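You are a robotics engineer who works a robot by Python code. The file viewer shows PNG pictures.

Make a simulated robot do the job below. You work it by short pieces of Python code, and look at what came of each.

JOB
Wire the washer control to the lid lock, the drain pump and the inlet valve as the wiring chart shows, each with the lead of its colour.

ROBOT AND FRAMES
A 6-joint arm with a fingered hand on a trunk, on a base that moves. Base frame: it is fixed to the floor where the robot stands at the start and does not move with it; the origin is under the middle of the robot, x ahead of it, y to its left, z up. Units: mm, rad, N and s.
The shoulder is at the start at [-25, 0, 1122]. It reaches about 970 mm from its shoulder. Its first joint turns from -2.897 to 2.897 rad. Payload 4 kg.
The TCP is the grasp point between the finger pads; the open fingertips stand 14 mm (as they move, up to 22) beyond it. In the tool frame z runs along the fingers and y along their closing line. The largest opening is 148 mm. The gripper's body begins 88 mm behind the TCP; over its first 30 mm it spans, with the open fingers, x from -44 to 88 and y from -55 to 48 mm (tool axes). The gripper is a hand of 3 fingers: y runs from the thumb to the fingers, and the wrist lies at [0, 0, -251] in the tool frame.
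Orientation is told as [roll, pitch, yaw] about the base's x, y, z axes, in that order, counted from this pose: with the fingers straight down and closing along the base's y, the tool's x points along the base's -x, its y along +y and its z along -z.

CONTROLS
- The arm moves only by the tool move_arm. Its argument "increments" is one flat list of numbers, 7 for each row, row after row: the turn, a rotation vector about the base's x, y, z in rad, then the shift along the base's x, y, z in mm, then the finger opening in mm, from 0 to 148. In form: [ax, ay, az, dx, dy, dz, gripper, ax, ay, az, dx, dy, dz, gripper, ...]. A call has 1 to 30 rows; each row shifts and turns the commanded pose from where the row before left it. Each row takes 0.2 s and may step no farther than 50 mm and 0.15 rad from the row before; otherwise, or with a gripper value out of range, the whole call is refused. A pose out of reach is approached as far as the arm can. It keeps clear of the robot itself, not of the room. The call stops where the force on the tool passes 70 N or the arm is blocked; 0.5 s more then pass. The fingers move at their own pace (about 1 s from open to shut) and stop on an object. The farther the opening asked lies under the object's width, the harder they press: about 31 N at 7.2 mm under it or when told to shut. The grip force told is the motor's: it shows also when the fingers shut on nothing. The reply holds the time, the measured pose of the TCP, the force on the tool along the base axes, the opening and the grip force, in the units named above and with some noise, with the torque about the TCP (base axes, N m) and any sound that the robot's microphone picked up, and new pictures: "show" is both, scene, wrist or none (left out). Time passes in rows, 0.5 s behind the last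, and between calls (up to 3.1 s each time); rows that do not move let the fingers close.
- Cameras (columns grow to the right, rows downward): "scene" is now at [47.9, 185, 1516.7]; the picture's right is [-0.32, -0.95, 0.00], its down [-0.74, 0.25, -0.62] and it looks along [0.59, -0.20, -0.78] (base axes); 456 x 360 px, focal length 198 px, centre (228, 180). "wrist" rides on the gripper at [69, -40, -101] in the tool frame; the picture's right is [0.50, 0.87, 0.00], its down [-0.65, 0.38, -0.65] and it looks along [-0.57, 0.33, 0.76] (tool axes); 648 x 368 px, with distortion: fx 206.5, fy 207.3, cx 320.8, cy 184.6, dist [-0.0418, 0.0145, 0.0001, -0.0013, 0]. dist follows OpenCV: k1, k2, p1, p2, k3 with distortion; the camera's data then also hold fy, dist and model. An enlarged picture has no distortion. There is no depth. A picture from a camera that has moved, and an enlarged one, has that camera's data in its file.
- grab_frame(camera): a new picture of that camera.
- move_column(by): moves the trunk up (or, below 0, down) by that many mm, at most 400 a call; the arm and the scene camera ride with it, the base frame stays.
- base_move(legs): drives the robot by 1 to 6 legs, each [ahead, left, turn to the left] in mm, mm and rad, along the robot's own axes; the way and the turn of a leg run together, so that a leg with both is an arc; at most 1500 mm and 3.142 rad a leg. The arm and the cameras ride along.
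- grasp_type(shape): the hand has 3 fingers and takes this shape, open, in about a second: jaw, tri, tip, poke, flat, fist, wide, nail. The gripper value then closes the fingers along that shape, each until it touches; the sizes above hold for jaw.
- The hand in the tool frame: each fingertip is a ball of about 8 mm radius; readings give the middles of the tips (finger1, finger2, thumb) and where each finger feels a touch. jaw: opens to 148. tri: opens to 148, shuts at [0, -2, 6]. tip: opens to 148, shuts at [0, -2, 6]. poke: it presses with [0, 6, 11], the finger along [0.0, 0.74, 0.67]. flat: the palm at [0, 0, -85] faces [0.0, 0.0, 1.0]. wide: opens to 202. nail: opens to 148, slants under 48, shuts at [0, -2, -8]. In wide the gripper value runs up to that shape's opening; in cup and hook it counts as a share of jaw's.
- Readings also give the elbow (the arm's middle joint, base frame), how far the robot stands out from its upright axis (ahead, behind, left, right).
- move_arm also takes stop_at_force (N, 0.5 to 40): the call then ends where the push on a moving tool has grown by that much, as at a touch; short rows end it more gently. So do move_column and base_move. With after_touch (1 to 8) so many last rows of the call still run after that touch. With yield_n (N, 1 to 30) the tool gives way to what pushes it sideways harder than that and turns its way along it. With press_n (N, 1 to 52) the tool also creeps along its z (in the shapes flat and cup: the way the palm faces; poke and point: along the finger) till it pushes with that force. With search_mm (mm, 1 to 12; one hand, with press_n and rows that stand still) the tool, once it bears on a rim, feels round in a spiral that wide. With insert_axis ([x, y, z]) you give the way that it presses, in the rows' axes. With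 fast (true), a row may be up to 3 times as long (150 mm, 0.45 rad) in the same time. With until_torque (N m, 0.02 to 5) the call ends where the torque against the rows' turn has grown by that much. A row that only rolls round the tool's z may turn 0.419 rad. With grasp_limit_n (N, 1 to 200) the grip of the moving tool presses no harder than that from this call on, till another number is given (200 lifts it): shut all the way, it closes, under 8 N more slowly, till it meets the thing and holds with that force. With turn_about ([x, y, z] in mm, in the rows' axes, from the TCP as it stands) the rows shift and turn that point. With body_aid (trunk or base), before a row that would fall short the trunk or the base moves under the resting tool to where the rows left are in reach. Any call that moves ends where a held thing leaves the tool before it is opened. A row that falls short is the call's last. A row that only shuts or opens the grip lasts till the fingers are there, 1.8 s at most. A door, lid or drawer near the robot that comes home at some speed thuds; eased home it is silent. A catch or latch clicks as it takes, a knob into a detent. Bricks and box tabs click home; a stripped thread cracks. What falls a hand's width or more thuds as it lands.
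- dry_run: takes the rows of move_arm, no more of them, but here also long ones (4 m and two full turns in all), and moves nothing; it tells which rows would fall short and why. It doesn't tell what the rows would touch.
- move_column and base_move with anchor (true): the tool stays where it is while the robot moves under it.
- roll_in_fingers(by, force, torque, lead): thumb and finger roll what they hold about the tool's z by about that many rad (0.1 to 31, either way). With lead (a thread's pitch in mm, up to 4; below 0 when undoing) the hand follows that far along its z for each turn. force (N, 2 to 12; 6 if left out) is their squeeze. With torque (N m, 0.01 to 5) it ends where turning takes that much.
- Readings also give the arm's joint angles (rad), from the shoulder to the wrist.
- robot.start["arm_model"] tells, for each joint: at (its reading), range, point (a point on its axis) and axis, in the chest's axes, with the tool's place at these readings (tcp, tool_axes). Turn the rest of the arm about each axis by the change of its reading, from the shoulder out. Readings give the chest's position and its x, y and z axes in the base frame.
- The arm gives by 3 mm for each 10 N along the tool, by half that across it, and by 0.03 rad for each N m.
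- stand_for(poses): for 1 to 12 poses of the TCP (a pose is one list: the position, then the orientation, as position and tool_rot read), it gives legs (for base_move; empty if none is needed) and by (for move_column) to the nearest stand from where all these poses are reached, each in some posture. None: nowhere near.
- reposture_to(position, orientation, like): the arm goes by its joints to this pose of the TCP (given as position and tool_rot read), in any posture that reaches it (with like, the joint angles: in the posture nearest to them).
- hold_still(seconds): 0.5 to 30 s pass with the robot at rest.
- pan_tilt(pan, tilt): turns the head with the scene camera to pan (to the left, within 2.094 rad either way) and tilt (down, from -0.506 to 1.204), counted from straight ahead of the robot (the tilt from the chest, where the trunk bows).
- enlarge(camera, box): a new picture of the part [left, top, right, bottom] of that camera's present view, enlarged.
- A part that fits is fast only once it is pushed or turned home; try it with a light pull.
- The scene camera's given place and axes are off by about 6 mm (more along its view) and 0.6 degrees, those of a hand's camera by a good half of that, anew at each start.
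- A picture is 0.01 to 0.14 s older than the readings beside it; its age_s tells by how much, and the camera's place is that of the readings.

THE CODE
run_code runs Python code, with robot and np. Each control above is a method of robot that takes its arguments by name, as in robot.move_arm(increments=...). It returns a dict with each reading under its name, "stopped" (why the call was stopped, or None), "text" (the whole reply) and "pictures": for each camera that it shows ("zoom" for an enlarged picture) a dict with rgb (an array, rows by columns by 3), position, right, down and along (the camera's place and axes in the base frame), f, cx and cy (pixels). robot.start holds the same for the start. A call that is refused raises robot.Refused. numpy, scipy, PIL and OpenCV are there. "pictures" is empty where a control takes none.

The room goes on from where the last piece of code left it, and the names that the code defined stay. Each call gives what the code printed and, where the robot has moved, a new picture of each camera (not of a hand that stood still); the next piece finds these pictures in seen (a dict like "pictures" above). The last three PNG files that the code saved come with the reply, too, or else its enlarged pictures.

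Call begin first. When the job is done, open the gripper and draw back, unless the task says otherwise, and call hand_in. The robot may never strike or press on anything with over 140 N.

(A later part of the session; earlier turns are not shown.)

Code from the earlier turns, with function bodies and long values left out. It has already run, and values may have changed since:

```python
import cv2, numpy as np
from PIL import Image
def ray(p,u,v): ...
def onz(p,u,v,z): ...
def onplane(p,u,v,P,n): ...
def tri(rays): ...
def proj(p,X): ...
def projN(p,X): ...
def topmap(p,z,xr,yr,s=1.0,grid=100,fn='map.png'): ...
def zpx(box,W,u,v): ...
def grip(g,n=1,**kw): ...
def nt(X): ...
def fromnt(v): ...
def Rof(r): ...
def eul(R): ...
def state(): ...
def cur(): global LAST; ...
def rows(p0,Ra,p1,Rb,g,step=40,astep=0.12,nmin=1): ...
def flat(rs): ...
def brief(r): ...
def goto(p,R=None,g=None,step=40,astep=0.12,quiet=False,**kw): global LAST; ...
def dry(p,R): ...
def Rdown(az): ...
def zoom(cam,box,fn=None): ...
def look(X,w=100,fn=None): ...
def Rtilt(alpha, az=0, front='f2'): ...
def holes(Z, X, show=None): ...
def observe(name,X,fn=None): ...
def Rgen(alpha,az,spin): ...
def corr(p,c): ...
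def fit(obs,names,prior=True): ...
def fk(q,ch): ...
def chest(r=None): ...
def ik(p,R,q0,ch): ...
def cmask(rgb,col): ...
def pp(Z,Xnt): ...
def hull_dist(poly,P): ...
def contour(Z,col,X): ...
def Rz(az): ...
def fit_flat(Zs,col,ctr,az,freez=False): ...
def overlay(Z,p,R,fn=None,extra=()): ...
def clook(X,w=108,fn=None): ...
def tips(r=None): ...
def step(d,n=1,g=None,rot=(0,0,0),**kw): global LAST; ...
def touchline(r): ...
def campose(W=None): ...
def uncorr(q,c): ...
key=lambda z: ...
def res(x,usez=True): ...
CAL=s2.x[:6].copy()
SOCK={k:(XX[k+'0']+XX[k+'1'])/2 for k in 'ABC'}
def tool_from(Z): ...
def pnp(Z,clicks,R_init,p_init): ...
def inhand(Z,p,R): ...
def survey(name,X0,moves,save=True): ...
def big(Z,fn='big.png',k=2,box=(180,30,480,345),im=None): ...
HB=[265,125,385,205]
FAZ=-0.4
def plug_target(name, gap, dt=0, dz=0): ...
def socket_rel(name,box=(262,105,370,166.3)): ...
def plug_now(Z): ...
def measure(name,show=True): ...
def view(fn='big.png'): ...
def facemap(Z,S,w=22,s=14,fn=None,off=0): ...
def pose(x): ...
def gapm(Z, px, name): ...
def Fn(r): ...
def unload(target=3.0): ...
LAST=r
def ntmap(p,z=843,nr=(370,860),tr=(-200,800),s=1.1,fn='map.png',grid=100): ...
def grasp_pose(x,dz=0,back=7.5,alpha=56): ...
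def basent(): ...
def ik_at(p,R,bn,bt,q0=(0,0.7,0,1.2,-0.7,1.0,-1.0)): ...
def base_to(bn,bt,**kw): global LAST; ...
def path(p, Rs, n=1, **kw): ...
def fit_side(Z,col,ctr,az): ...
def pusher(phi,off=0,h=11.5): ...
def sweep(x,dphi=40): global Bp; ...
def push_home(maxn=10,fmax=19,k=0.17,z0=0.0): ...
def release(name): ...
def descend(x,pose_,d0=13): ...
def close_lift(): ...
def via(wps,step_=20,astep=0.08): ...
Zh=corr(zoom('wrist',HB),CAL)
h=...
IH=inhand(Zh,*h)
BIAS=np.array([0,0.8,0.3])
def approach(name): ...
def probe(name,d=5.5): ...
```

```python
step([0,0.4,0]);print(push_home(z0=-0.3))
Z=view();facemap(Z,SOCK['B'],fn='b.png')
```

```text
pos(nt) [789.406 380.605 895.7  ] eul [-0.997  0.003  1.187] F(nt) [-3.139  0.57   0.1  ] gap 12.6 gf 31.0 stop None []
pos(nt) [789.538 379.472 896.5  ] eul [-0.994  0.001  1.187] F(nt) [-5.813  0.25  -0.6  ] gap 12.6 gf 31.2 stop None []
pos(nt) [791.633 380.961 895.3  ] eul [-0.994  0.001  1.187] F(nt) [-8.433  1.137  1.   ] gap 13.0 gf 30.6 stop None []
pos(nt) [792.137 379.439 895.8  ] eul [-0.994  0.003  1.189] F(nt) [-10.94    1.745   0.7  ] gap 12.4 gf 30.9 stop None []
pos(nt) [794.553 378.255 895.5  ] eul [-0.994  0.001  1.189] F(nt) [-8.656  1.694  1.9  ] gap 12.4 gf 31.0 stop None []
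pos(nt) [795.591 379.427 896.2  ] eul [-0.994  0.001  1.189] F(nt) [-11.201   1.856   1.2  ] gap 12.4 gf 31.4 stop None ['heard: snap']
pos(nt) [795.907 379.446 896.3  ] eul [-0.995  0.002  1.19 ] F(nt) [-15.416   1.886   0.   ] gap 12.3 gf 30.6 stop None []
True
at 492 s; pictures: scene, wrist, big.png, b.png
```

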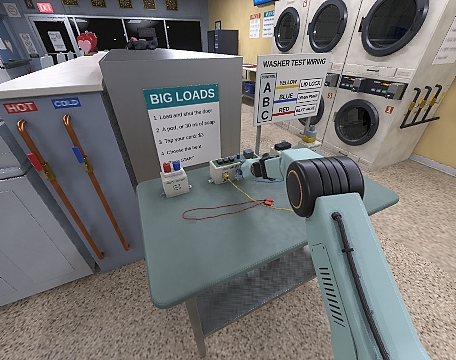

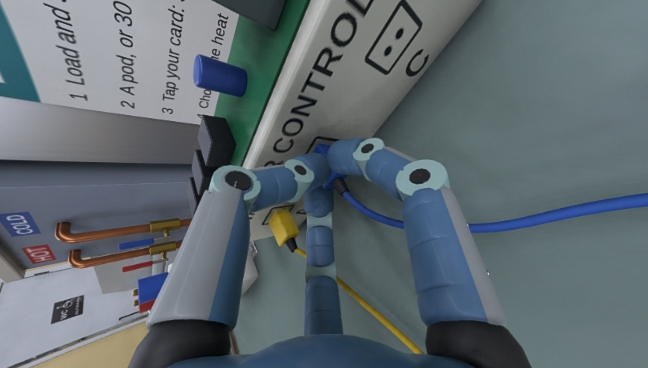

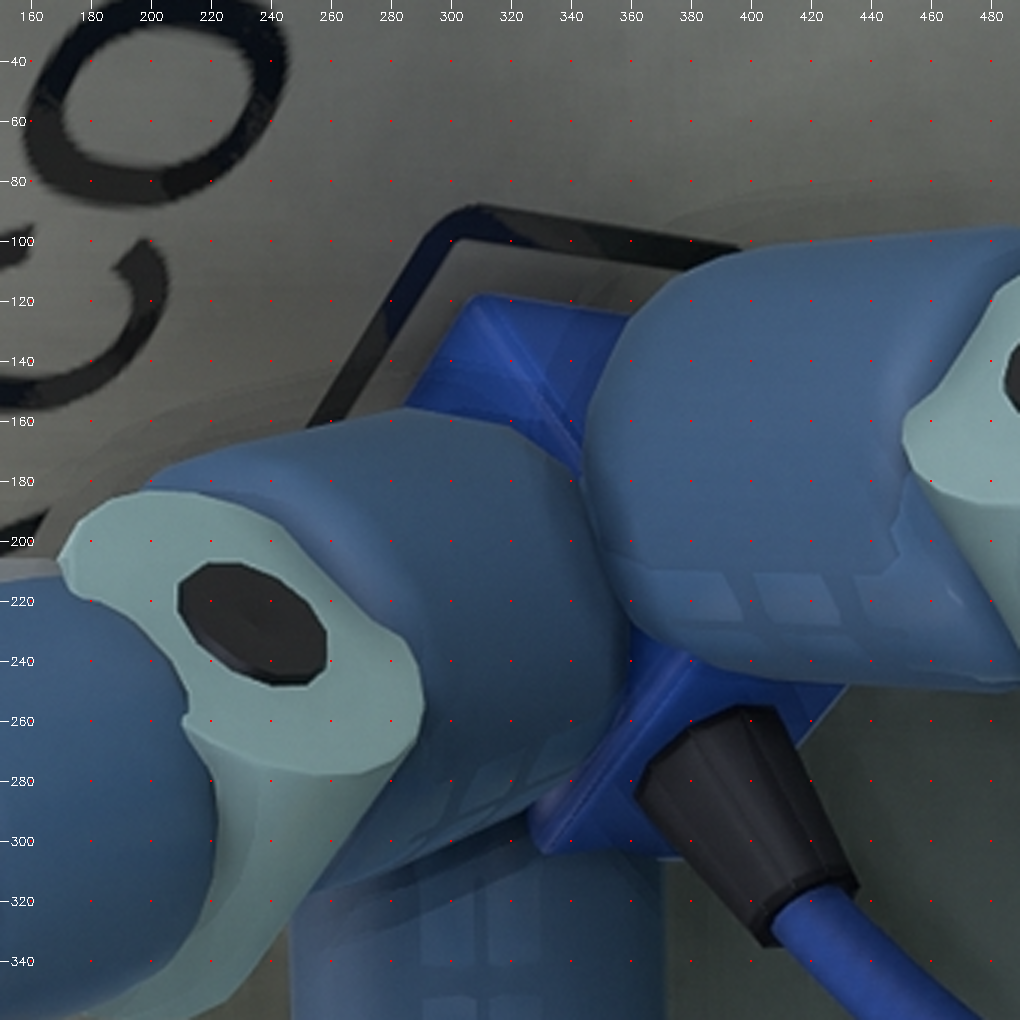

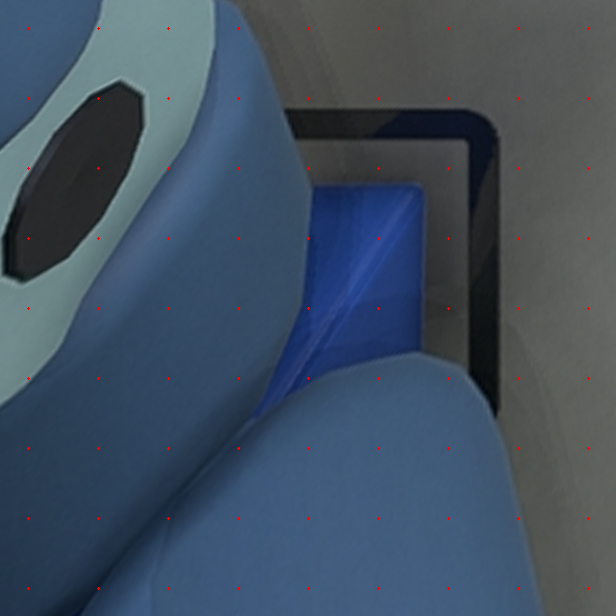

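```python
def release(name):
    unload(3.0);Z=view('c.png');a=facemap(Z,SOCK[name])
    step([1,0,0.7],2)
    r=step([0,0,0],3,g=17);print(brief(r),touchline(r))
    r=step([-3,0,1],3,g=21,stop_at_force=6);print(brief(r),touchline(r))
    r=step([-6,0,3],3,g=30,stop_at_force=6);print(brief(r),touchline(r))
    Z=view('c.png');b=facemap(Z,SOCK[name]);Image.fromarray(np.hstack([a,b])).save('b.png')
    import os;os.remove('c.png')
release('B')
r=step([-25,0,35],4,g=36,stop_at_force=4);print(brief(r))
via([([680,400,990],(30,15,120)),([560,520,1000],(5,0,240))],35,0.12)
base_to(30,130)
via([([490,150,935],(0,0,0))],35,0.12);step([0,0,0],3,g=140)
r=robot.pan_tilt(pan=-0.25,tilt=0.65)
```

```text
4 pos(nt) [794.72  378.645 894.7  ] eul [-0.998  0.001  1.187] F(nt) [ 3.36   0.866 -0.29 ] gap 12.3 gf 31.0 stop None ['touch: [[8.7, 2.8, 4.1], [-8.7, 4.1, 4.8], [-0.3, -0.8, 4.8]]']
pos(nt) [794.812 379.221 895.4  ] eul [-0.997  0.004  1.185] F(nt) [-0.     0.108 -0.57 ] gap 17.1 gf 0.2 stop None ['touch: [[9.4, 4.2, 5.1], [-8.4, 4.4, 5.0], -]']
pos(nt) [792.23  379.477 896.6  ] eul [-0.997  0.004  1.184] F(nt) [-0.351 -1.003  0.4  ] gap 21.0 gf 0.1 stop None ['touch: [[8.9, 5.5, 3.7], -, -]']
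pos(nt) [785.565 378.63  899.2  ] eul [-0.997  0.004  1.184] F(nt) [-0.241 -0.205 -0.8  ] gap 29.9 gf 0.0 stop None []
pos(nt) [761.404 380.018 934.4  ] eul [-0.997  0.004  1.185] F(nt) [ 0.112 -0.278  0.5  ] gap 36.5 gf 0.0 stop None
[680.39  398.429 990.2  ] [0.426, 0.469, 0.0, 1.134, 0.487, 0.969, 2.281] 0.1 36.6 [ 0.168 -0.687  0.   ] None
[ 559.221  518.607 1000.7  ] [0.157, 0.257, 0.0, 1.342, 0.042, 1.25, 0.888] 0.1 36.6 [ 0.112 -0.278 -0.7  ] None
base [ 31.321 133.086   0.   ] -0.38 pos(nt) [558.266  59.306 999.4  ] eul [ 0.046  0.074 -3.006] F(nt) [ 0.297  0.335 -0.1  ] gap 36.6 gf 0.1 stop None
[491.053 151.166 935.8  ] [-0.033, 0.162, 0.0, 1.67, -0.007, 1.101, -1.018] 0.0 36.6 [-0.111 -0.26   0.2  ] None
at 523 s; pictures: scene, wrist, b.png
```

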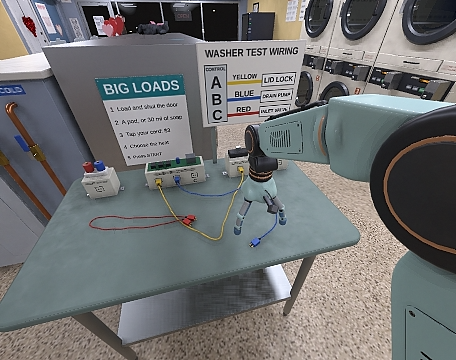

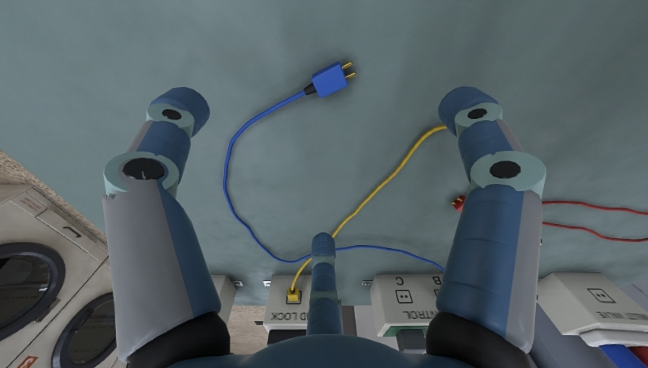

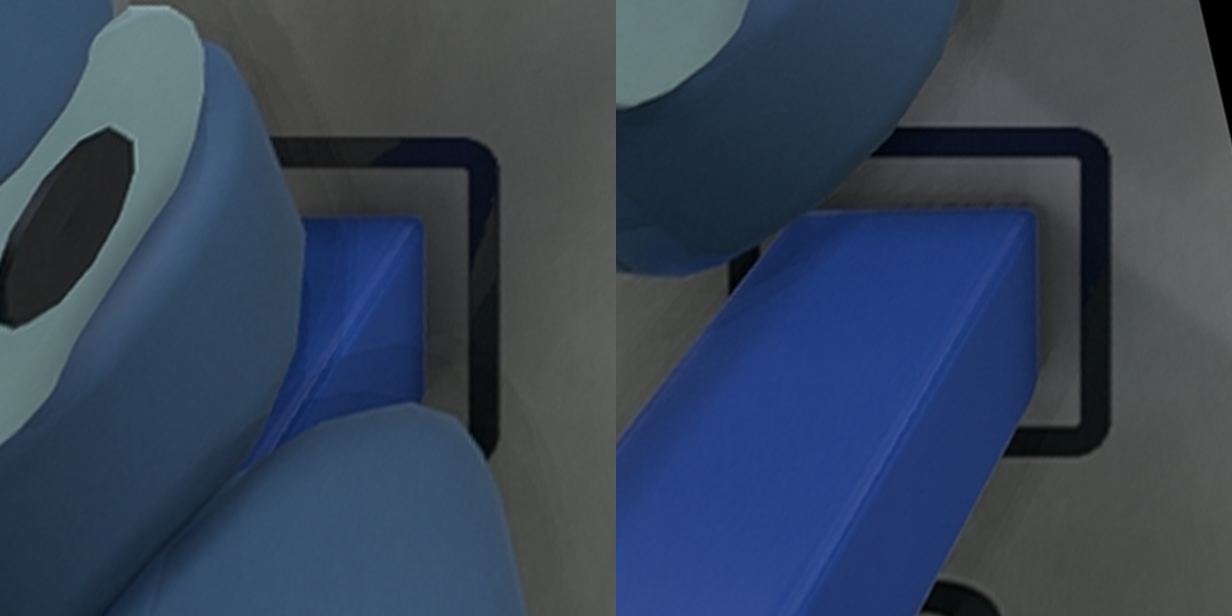

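```python
ZB=clook([460,155,846],130);b2=fit_flat([ZB],'b',[460,155],118)
p,R=grasp_pose(b2[0],alpha=52,back=7.0)
step([0,0,15],1,g=32)
path(p+[0,0,60],[Rgen(20,118,180),Rgen(40,118,140),R])
goto(p+[0,0,13],R,step=12)
Z=clook([*b2[0][:2],847],150);overlay(Z,*b2[1],'a.png');print(p,nt(campose()[0]),tips())
```

```text
plug centre [460.411 155.884 115.017   0.   ] rms 0.23624820105400063
pos(nt) [462.067 150.614 919.8  ] eul [-0.909  0.002 -3.089] F(nt) [-0.095  1.04  -0.4  ] gap 31.2 gf 0.0 stop None
joints [0.311, 0.49, 0.0, 1.484, 0.675, 1.682, 0.632]
pos(nt) [462.958 151.08  874.2  ] eul [-0.909  0.002 -3.087] F(nt) [ 0.26  -0.111 -0.5  ] gap 31.2 gf 0.1 stop None
[462.767 150.835 860.974] [463.76  148.604 874.235] [[482.457 157.133 859.789]
 [446.573 140.38  860.85 ]
 [455.135 167.999 889.342]]
at 535 s; pictures: scene, wrist, a.png
```

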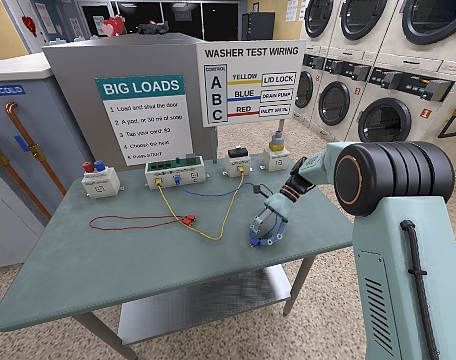

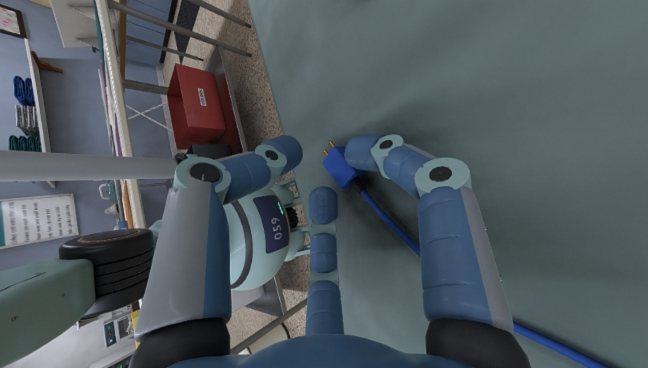

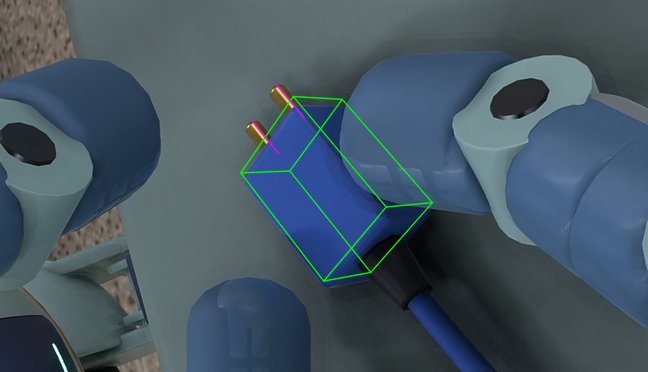

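```python
step(Rz(b2[0][2])@[-0.3,0.7,0],1)
descend(*b2,d0=12)
if LAST['stopped'] or nt(np.array(LAST['position']))[2]<861.5:
    Zh=close_lift()
```

```text
pos(nt) [461.64  150.874 870.9  ] eul [-0.908  0.002 -3.09 ] F(nt) [-0.019  0.316 -0.3  ] gap 27.1 gf 0.0 stop None None [860.021 859.722]
pos(nt) [460.807 148.922 866.9  ] eul [-0.908  0.004 -3.09 ] F(nt) [-0.464 -0.186  0.6  ] gap 27.1 gf 0.0 stop None None [856.058 855.686]
pos(nt) [461.788 151.041 861.5  ] eul [-0.908  0.004 -3.09 ] F(nt) [0.241 0.205 0.1  ] gap 27.1 gf 0.0 stop None None [850.658 850.286]
at 541 s; pictures: scene, wrist, a.png
```

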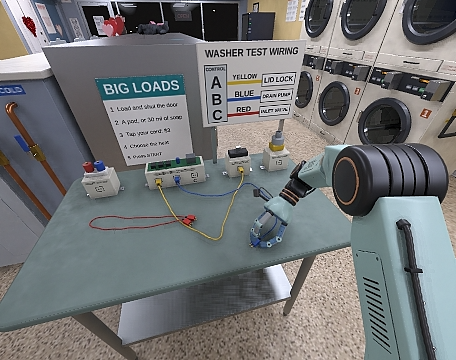

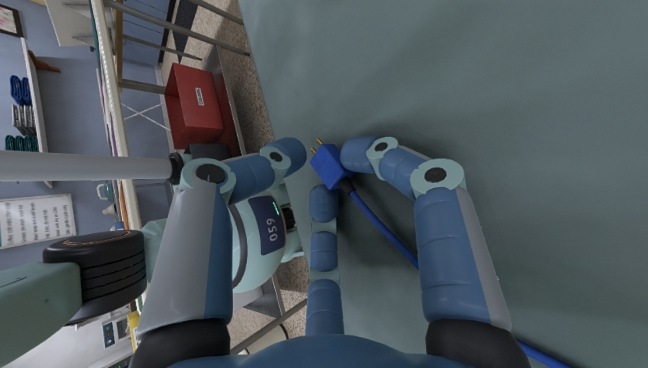

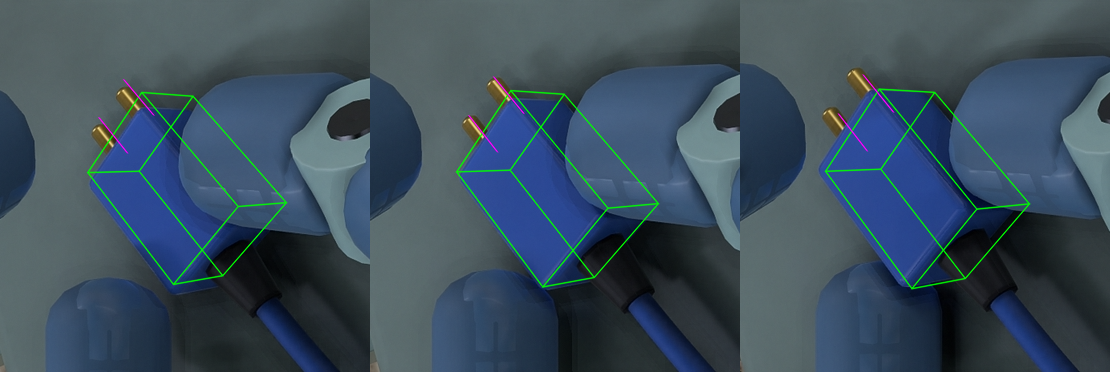

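```python
r=step([0,0,-3.5],6,stop_at_force=2);print(brief(r)[:125],r.get('touch'))
Zh=close_lift()
```

```text
pos(nt) [461.937 150.67  861.1  ] eul [-0.905  0.003 -3.09 ] F(nt) [ 1.078 -0.537  1.9  ] gap 25.7 gf 0.0 stop stopped in row [[21.1, 16.9, 10.9], [-21.2, 16.6, 11.2], None]
 -3.09 ] F(nt) [0.01  0.403 0.23 ] gap 17.2 gf 3.6 stop None [[8.7, 4.4, 5.0], [-9.6, 4.2, 5.2], [-0.4, -3.2, 7.0]]
ng left the tool; the commanded pose is now the measured one [[9.4, 2.6, 4.0], [-9.7, 3.5, 4.5], [-0.4, -2.2, 5.3]]
pos(nt) [464.185 150.172 884.2  ] eul [-0.905  0.003 -3.09 ] F(nt) [ 0.669 -0.055 -0.5  ] gap 16.8 gf 31.0 stop None [[14.1, 3.2, 4.4], [-14.0, 4.5, 4.3], [-1.2, -4.9, -0.3]] [[10.0, 4.0, 3.2], [-8.8, 4.1, 3.9], [-0.2, -1.8, 5.0]]
at 547 s; pictures: scene, wrist, big.png
```

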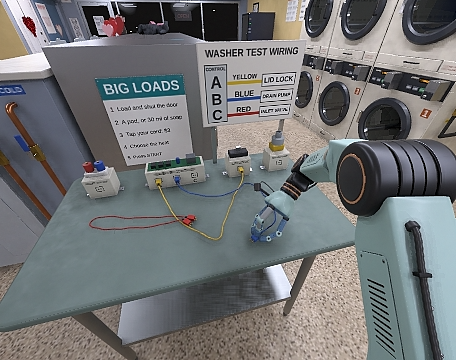

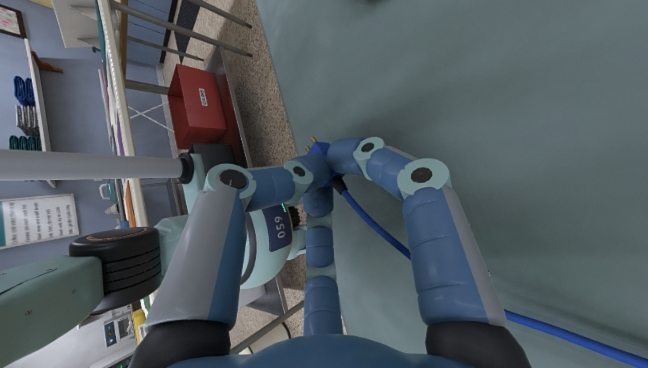

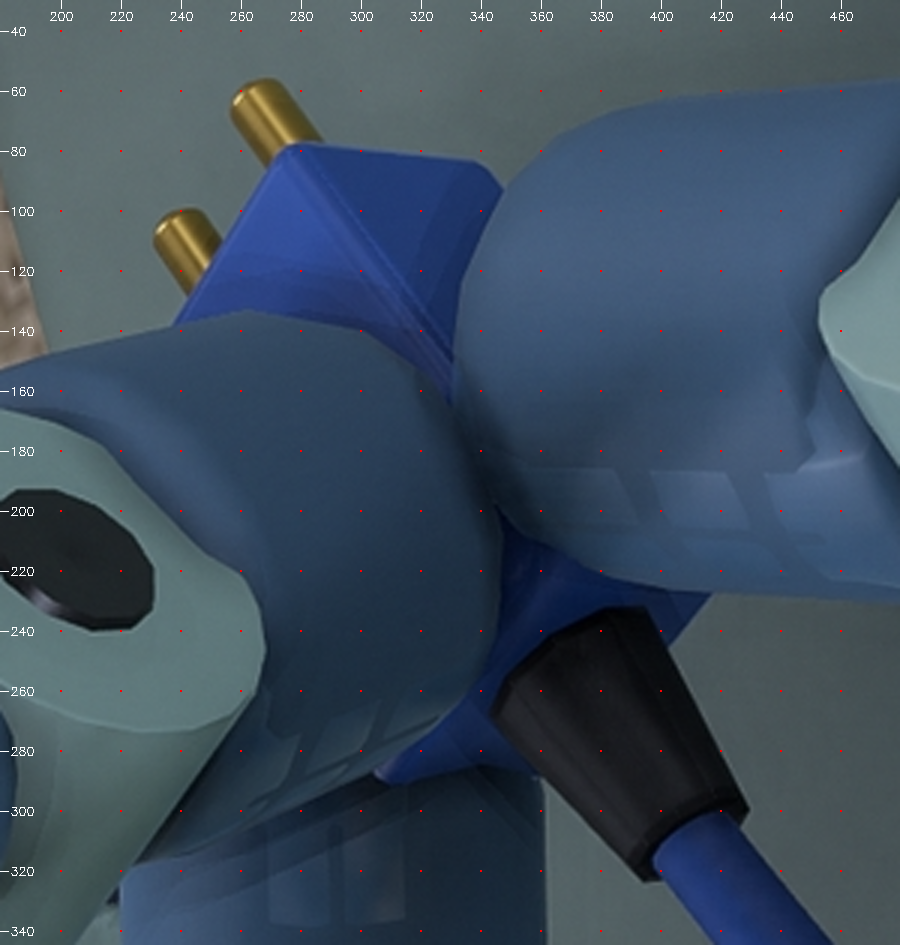

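```python
via([([470,130,945],(48,112,120)),([480,40,955],(42,90,120))])
Image.fromarray(robot.grab_frame(camera='wrist')['pictures']['wrist']['rgb']).save('a.png')
via([([540,-50,955],(40,55,120))])
```

```text
[468.436 129.14  945.6  ] [0.344, 0.442, 0.0, 1.454, 0.653, 1.686, 0.682] 31.1 16.8 [ 0.259  0.428 -0.9  ] None
[480.327  38.968 955.2  ] [0.545, 0.374, 0.0, 1.513, 0.712, 1.548, 0.824] 31.3 15.6 [-0.371 -0.149 -0.6  ] None
[538.936 -48.913 955.1  ] [0.665, 0.382, 0.0, 1.504, 0.876, 1.276, 1.178] 31.2 15.7 [ 0.576 -0.092 -0.2  ] None
at 555 s; pictures: scene, wrist, a.png
```

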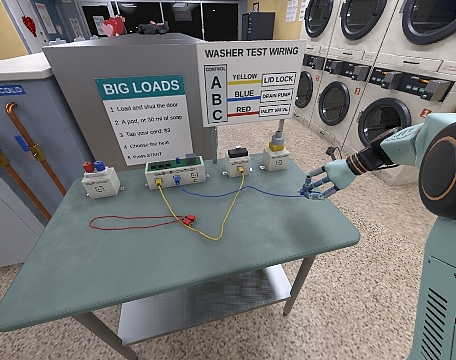

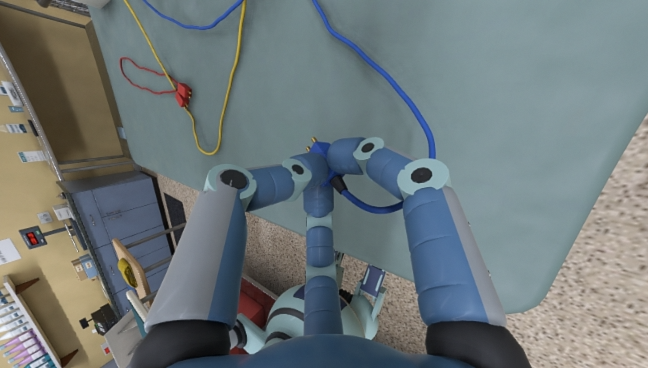

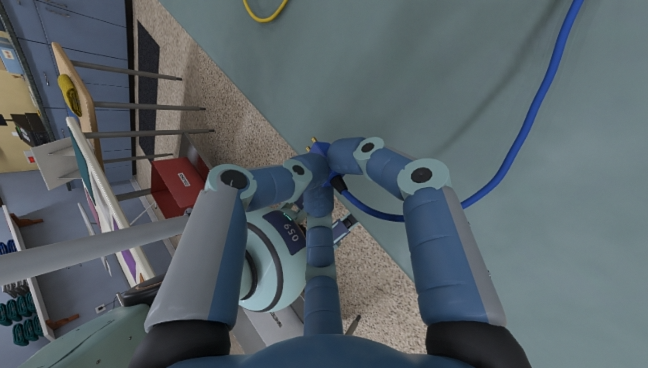

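```python
via([([610,-85,955],(42,30,120)),([680,-100,945],(48,8,120)),([715,-100,920],(54,0,120))])
r=robot.pan_tilt(pan=-0.25,tilt=0.65)
```

```text
[610.564 -84.462 955.   ] [0.625, 0.41, 0.0, 1.466, 0.979, 0.995, 1.494] 31.0 15.5 [ 0.055  0.13  -0.9  ] None
[ 678.872 -100.76   945.1  ] [0.517, 0.435, 0.0, 1.489, 1.14, 0.592, 1.688] 31.2 15.6 [-0.594 -0.131 -0.2  ] None
[ 716.031 -101.235  920.5  ] [0.456, 0.503, 0.0, 1.508, 1.529, 0.417, 1.421] 31.1 15.6 [ 0.167 -0.148  0.6  ] None
at 563 s; pictures: scene, wrist
```

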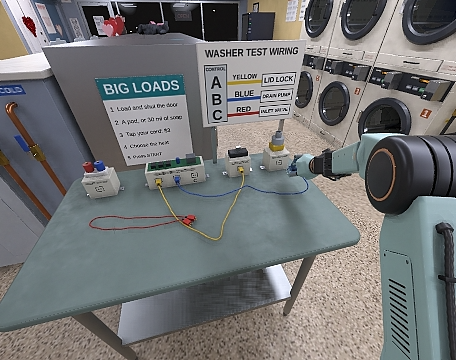

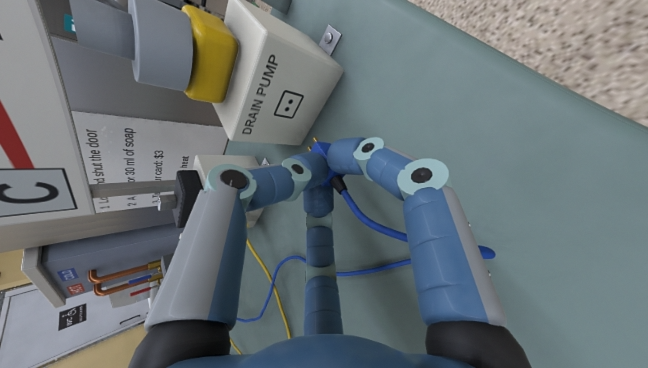

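```python
W=corr(seen['wrist'],CAL);X=nt(onz(W,289,104,885));print(X)
HD,ZD=survey('D',X,[[15,-15,-5],[10,22,-5],[8,0,-10]],save=False)
Hs=np.array([[nt(onz(Z_,*a,885.0)) for a in h_] for Z_,h_ in ZD]);SOCK['D']=Hs.mean((0,1));print(SOCK['D'],(Hs[:,1]-Hs[:,0]).mean(0))
Zh=corr(zoom('wrist',HB),CAL);big(Zh)
```

```text
[817.5   -92.832 885.   ]
0 [ 715.938 -101.272  920.5  ] [array([816.998, -95.873, 885.   ]), array([817.049, -87.454, 885.   ])]
1 [ 730.652 -116.158  914.8  ] [array([817.627, -95.62 , 885.   ]), array([817.7  , -87.165, 885.   ])]
2 [741.571 -94.524 912.3  ] [array([816.239, -96.133, 885.   ]), array([816.321, -87.708, 885.   ])]
3 [749.909 -94.621 901.1  ] [array([815.8  , -95.437, 885.   ]), array([815.859, -87.082, 885.   ])]
[(array([814.765, -96.798, 886.595]), array([0.2, 0.7, 0.3, 0.8])), (array([814.584, -88.648, 886.803]), array([0.1, 0.7, 0.2, 0.7]))]
[816.699 -91.559 885.   ] [0.066 8.414 0.   ]
at 567 s; pictures: scene, wrist, big.png
```

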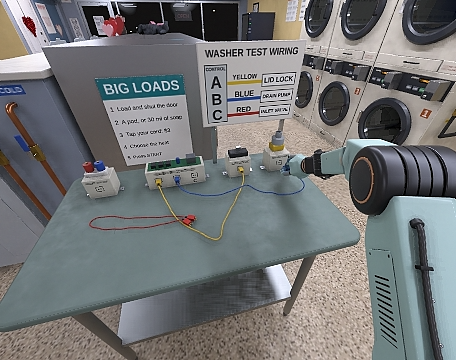

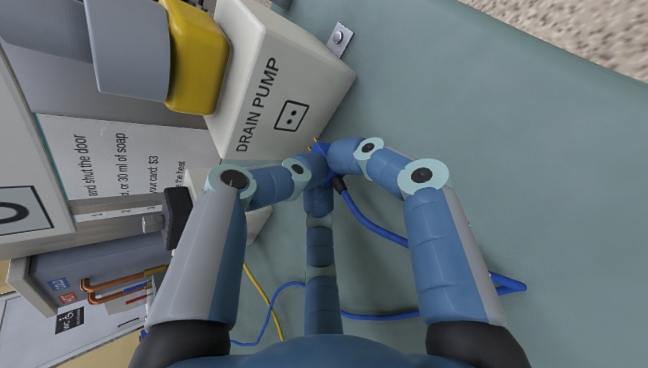

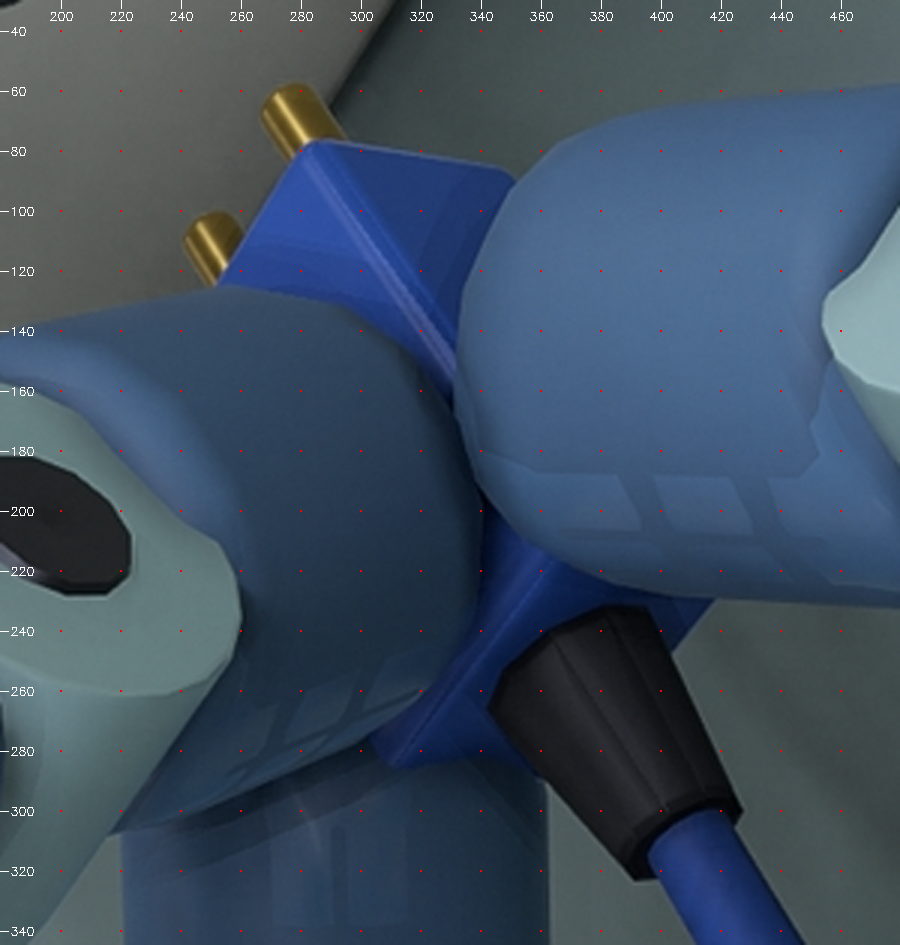

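```python
h=pnp(Zh,{'pr':(274,64),'pl':(248,107),'ftr':(283,75),'fbr':(349,85),'rtl':(302,294),'rtr':(370,208),'boot':(409,311)},Rz(0),np.array([771,-94,888.]))
IH=inhand(Zh,*h);print(IH[0])
BIAS=np.array([0,1.0,0.1])
o=approach('D')
```

```text
face [770.909 -94.787 889.583] ypr [-0.431  3.836  0.082] res [ 0.2 -0.2  0.1 -1.3 -1.1  0.9  0.2  1.1  0.4 -0.3  0.2 -1.   0.   0.7]
[-0.168 -4.37  24.323]
pos(nt) [773.875 -90.699 893.1  ] eul [-1.009  0.006  1.19 ] F(nt) [0.035 0.984 0.4  ] gap 15.3 gf 30.8 stop None
socket [816.479 -91.894 885.005] tips [805.75  -92.293 883.039] offset [10.726  0.474  1.966] [-0.341  0.149 -0.307]
socket [816.118 -90.634 884.593] tips [810.837 -89.684 884.438] offset [ 5.288 -0.914  0.155] [-0.389  0.192 -0.248]
socket [816.23  -91.286 883.984] tips [813.842 -90.909 884.147] offset [ 2.391 -0.361 -0.164] [-0.424  0.11  -0.271]
pos(nt) [783.347 -91.203 895.3  ] eul [-1.009  0.006  1.19 ] F(nt) [ 0.113 -0.817 -0.1  ] gap 15.3 gf 30.7 stop None [0.391, 0.67, 0.0, 1.297, 1.614, 0.365, 1.379]
at 570 s; pictures: scene, wrist, big.png
```

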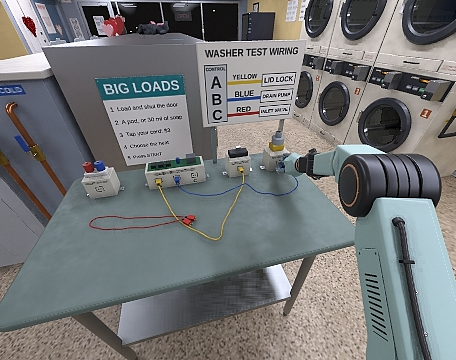

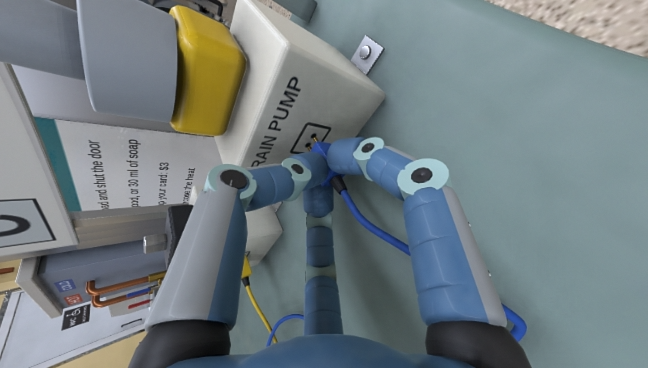

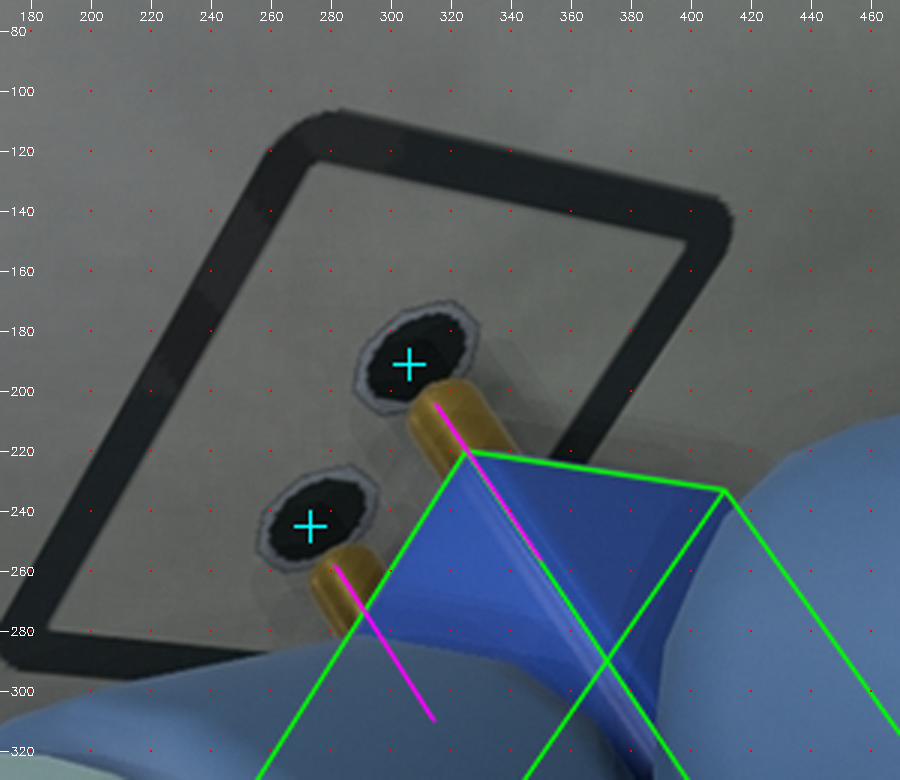

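```python
step([0,0.6,0.1]);probe('D')
```

```text
pos(nt) [786.704 -89.099 895.7  ] eul [-1.009  0.006  1.19 ] F(nt) [-2.302 -0.171 -0.8  ] gap 15.3 gf 31.0 stop None
at 572 s; pictures: scene, wrist, b.png
```

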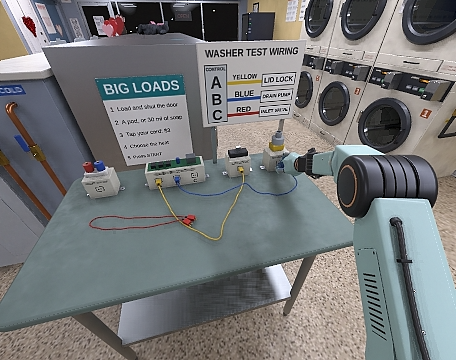

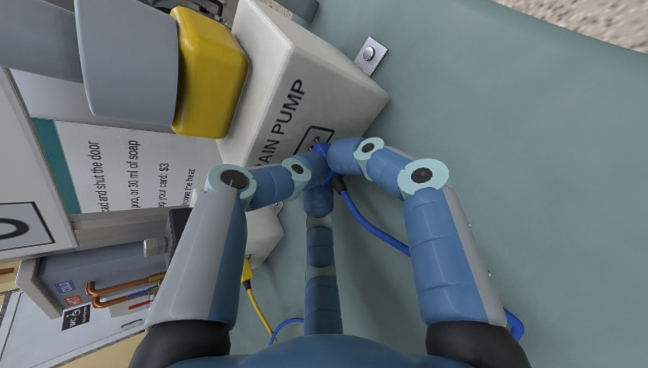

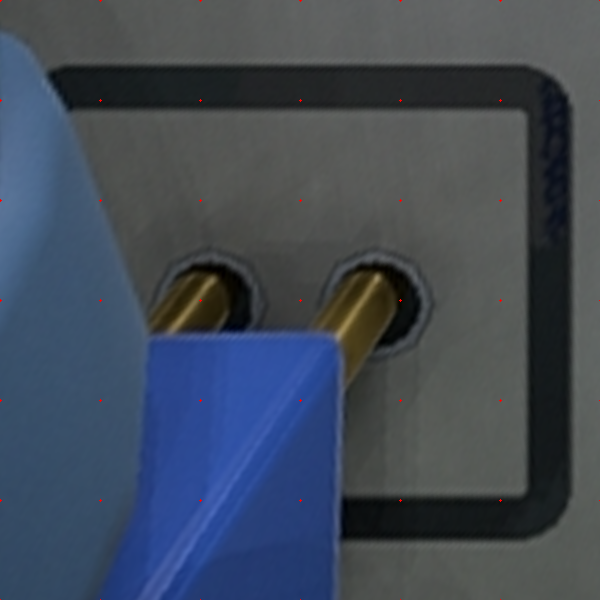

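```python
step([0,-0.6,0]);ok=push_home(z0=-0.2);print(ok)
Z=view();facemap(Z,SOCK['D'],fn='b.png')
```

```text
pos(nt) [788.193 -91.194 894.5  ] eul [-1.007  0.006  1.191] F(nt) [-4.755  0.567  1.1  ] gap 15.3 gf 30.5 stop None []
pos(nt) [788.749 -90.432 895.7  ] eul [-1.007  0.004  1.191] F(nt) [-5.389  2.145  0.1  ] gap 15.4 gf 31.0 stop None []
pos(nt) [791.015 -90.707 894.8  ] eul [-1.007  0.006  1.191] F(nt) [-10.437   0.762   0.9  ] gap 15.4 gf 30.9 stop None []
pos(nt) [791.016 -91.245 895.   ] eul [-1.007  0.006  1.191] F(nt) [-12.166   1.576   2.1  ] gap 15.7 gf 31.1 stop None []
pos(nt) [794.32  -90.348 893.8  ] eul [-1.009  0.004  1.191] F(nt) [-9.808  1.877  1.8  ] gap 15.3 gf 31.1 stop None ['heard: snap']
pos(nt) [794.805 -91.554 893.7  ] eul [-1.007  0.006  1.194] F(nt) [-12.577   3.135   1.1  ] gap 15.3 gf 30.9 stop None []
True
at 577 s; pictures: scene, wrist, big.png, b.png
```

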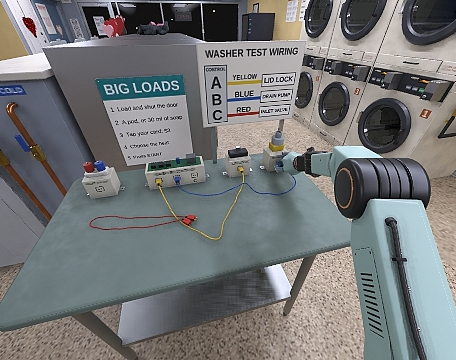

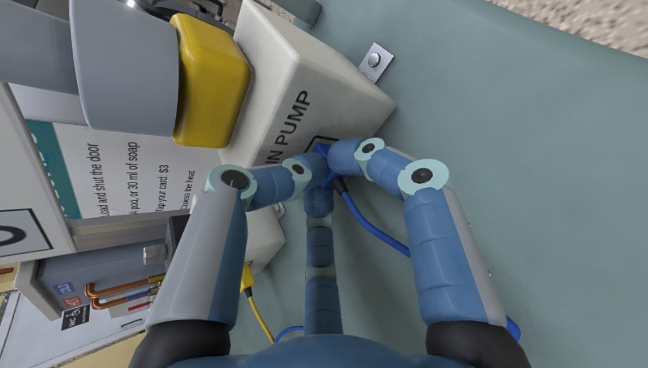

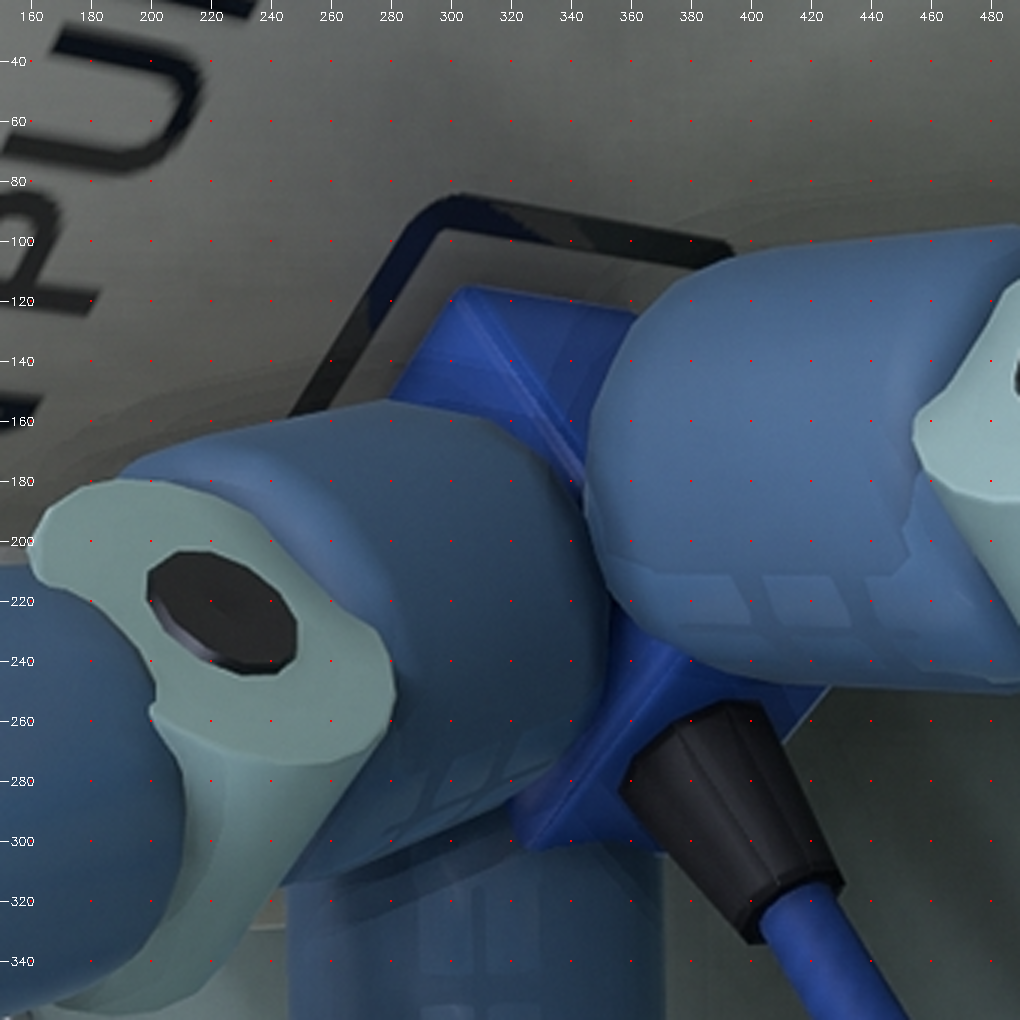

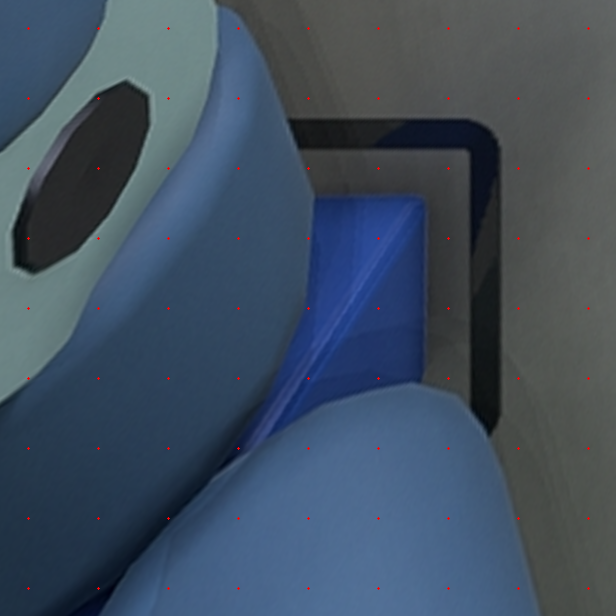

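```python
release('D')
r=step([-20,0,40],4,g=36,stop_at_force=4);print(brief(r))
via([([690,-70,1000],(30,15,120)),([580,40,1010],(5,0,240))],35,0.12)
base_to(60,420)
via([([640,350,925],(0,0,0))],35,0.12);step([0,0,0],3,g=140)
r=robot.pan_tilt(pan=-0.25,tilt=0.65)
ZR=clook([605,355,846],170,'a.png')
W=corr(robot.grab_frame(camera='wrist')['pictures']['wrist'],CAL);ntmap(W,nr=(540,720),tr=(260,460),s=4,grid=20)
```

```text
3 pos(nt) [794.042 -90.46  892.7  ] eul [-1.011  0.005  1.19 ] F(nt) [ 3.209 -0.93   0.72 ] gap 15.4 gf 31.5 stop None ['touch: [[9.8, 3.7, 4.2], [-8.9, 4.4, 4.0], [-0.7, -1.4, 5.0]]']
pos(nt) [793.819 -90.442 893.   ] eul [-1.009  0.006  1.19 ] F(nt) [-0.163  0.031  1.14 ] gap 18.1 gf 0.0 stop None ['touch: [[9.1, 4.1, 4.1], [-8.4, 3.5, 3.9], [-0.4, -0.9, 5.0]]']
pos(nt) [791.515 -90.075 894.4  ] eul [-1.009  0.006  1.19 ] F(nt) [ 1.654 -0.629  0.4  ] gap 21.2 gf 0.1 stop None ['touch: [[9.2, 5.5, 4.4], [-9.3, 5.2, 4.2], -]']
pos(nt) [785.595 -91.7   897.8  ] eul [-1.009  0.006  1.19 ] F(nt) [-0.056  0.408 -0.9  ] gap 30.7 gf 0.1 stop None []
pos(nt) [765.223 -91.16  937.   ] eul [-1.009  0.006  1.19 ] F(nt) [ 0.298 -0.742 -0.8  ] gap 36.5 gf 0.2 stop None
[ 689.774  -69.433 1000.9  ] [0.436, 0.517, 0.0, 1.021, 0.475, 1.03, 2.304] 0.2 36.3 [-0.649 -0.8    0.4  ] None
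[ 579.785   39.827 1008.3  ] [0.195, 0.328, 0.0, 1.203, 0.058, 1.321, 0.852] 0.0 36.3 [-0.148 -0.167 -0.4  ] None
base [ 59.383 422.541   0.   ] -0.38 pos(nt) [ 608.95  324.66 1008.  ] eul [ 0.045  0.075 -3.004] F(nt) [-0.186  0.464 -0.8  ] gap 36.3 gf 0.1 stop None
[640.752 350.916 926.6  ] [0.126, 0.517, 0.0, 1.108, 0.024, 1.309, -1.175] 0.1 36.3 [0.24  0.743 0.   ] None
at 606 s; pictures: scene, wrist, b.png, a.png, map.png
```

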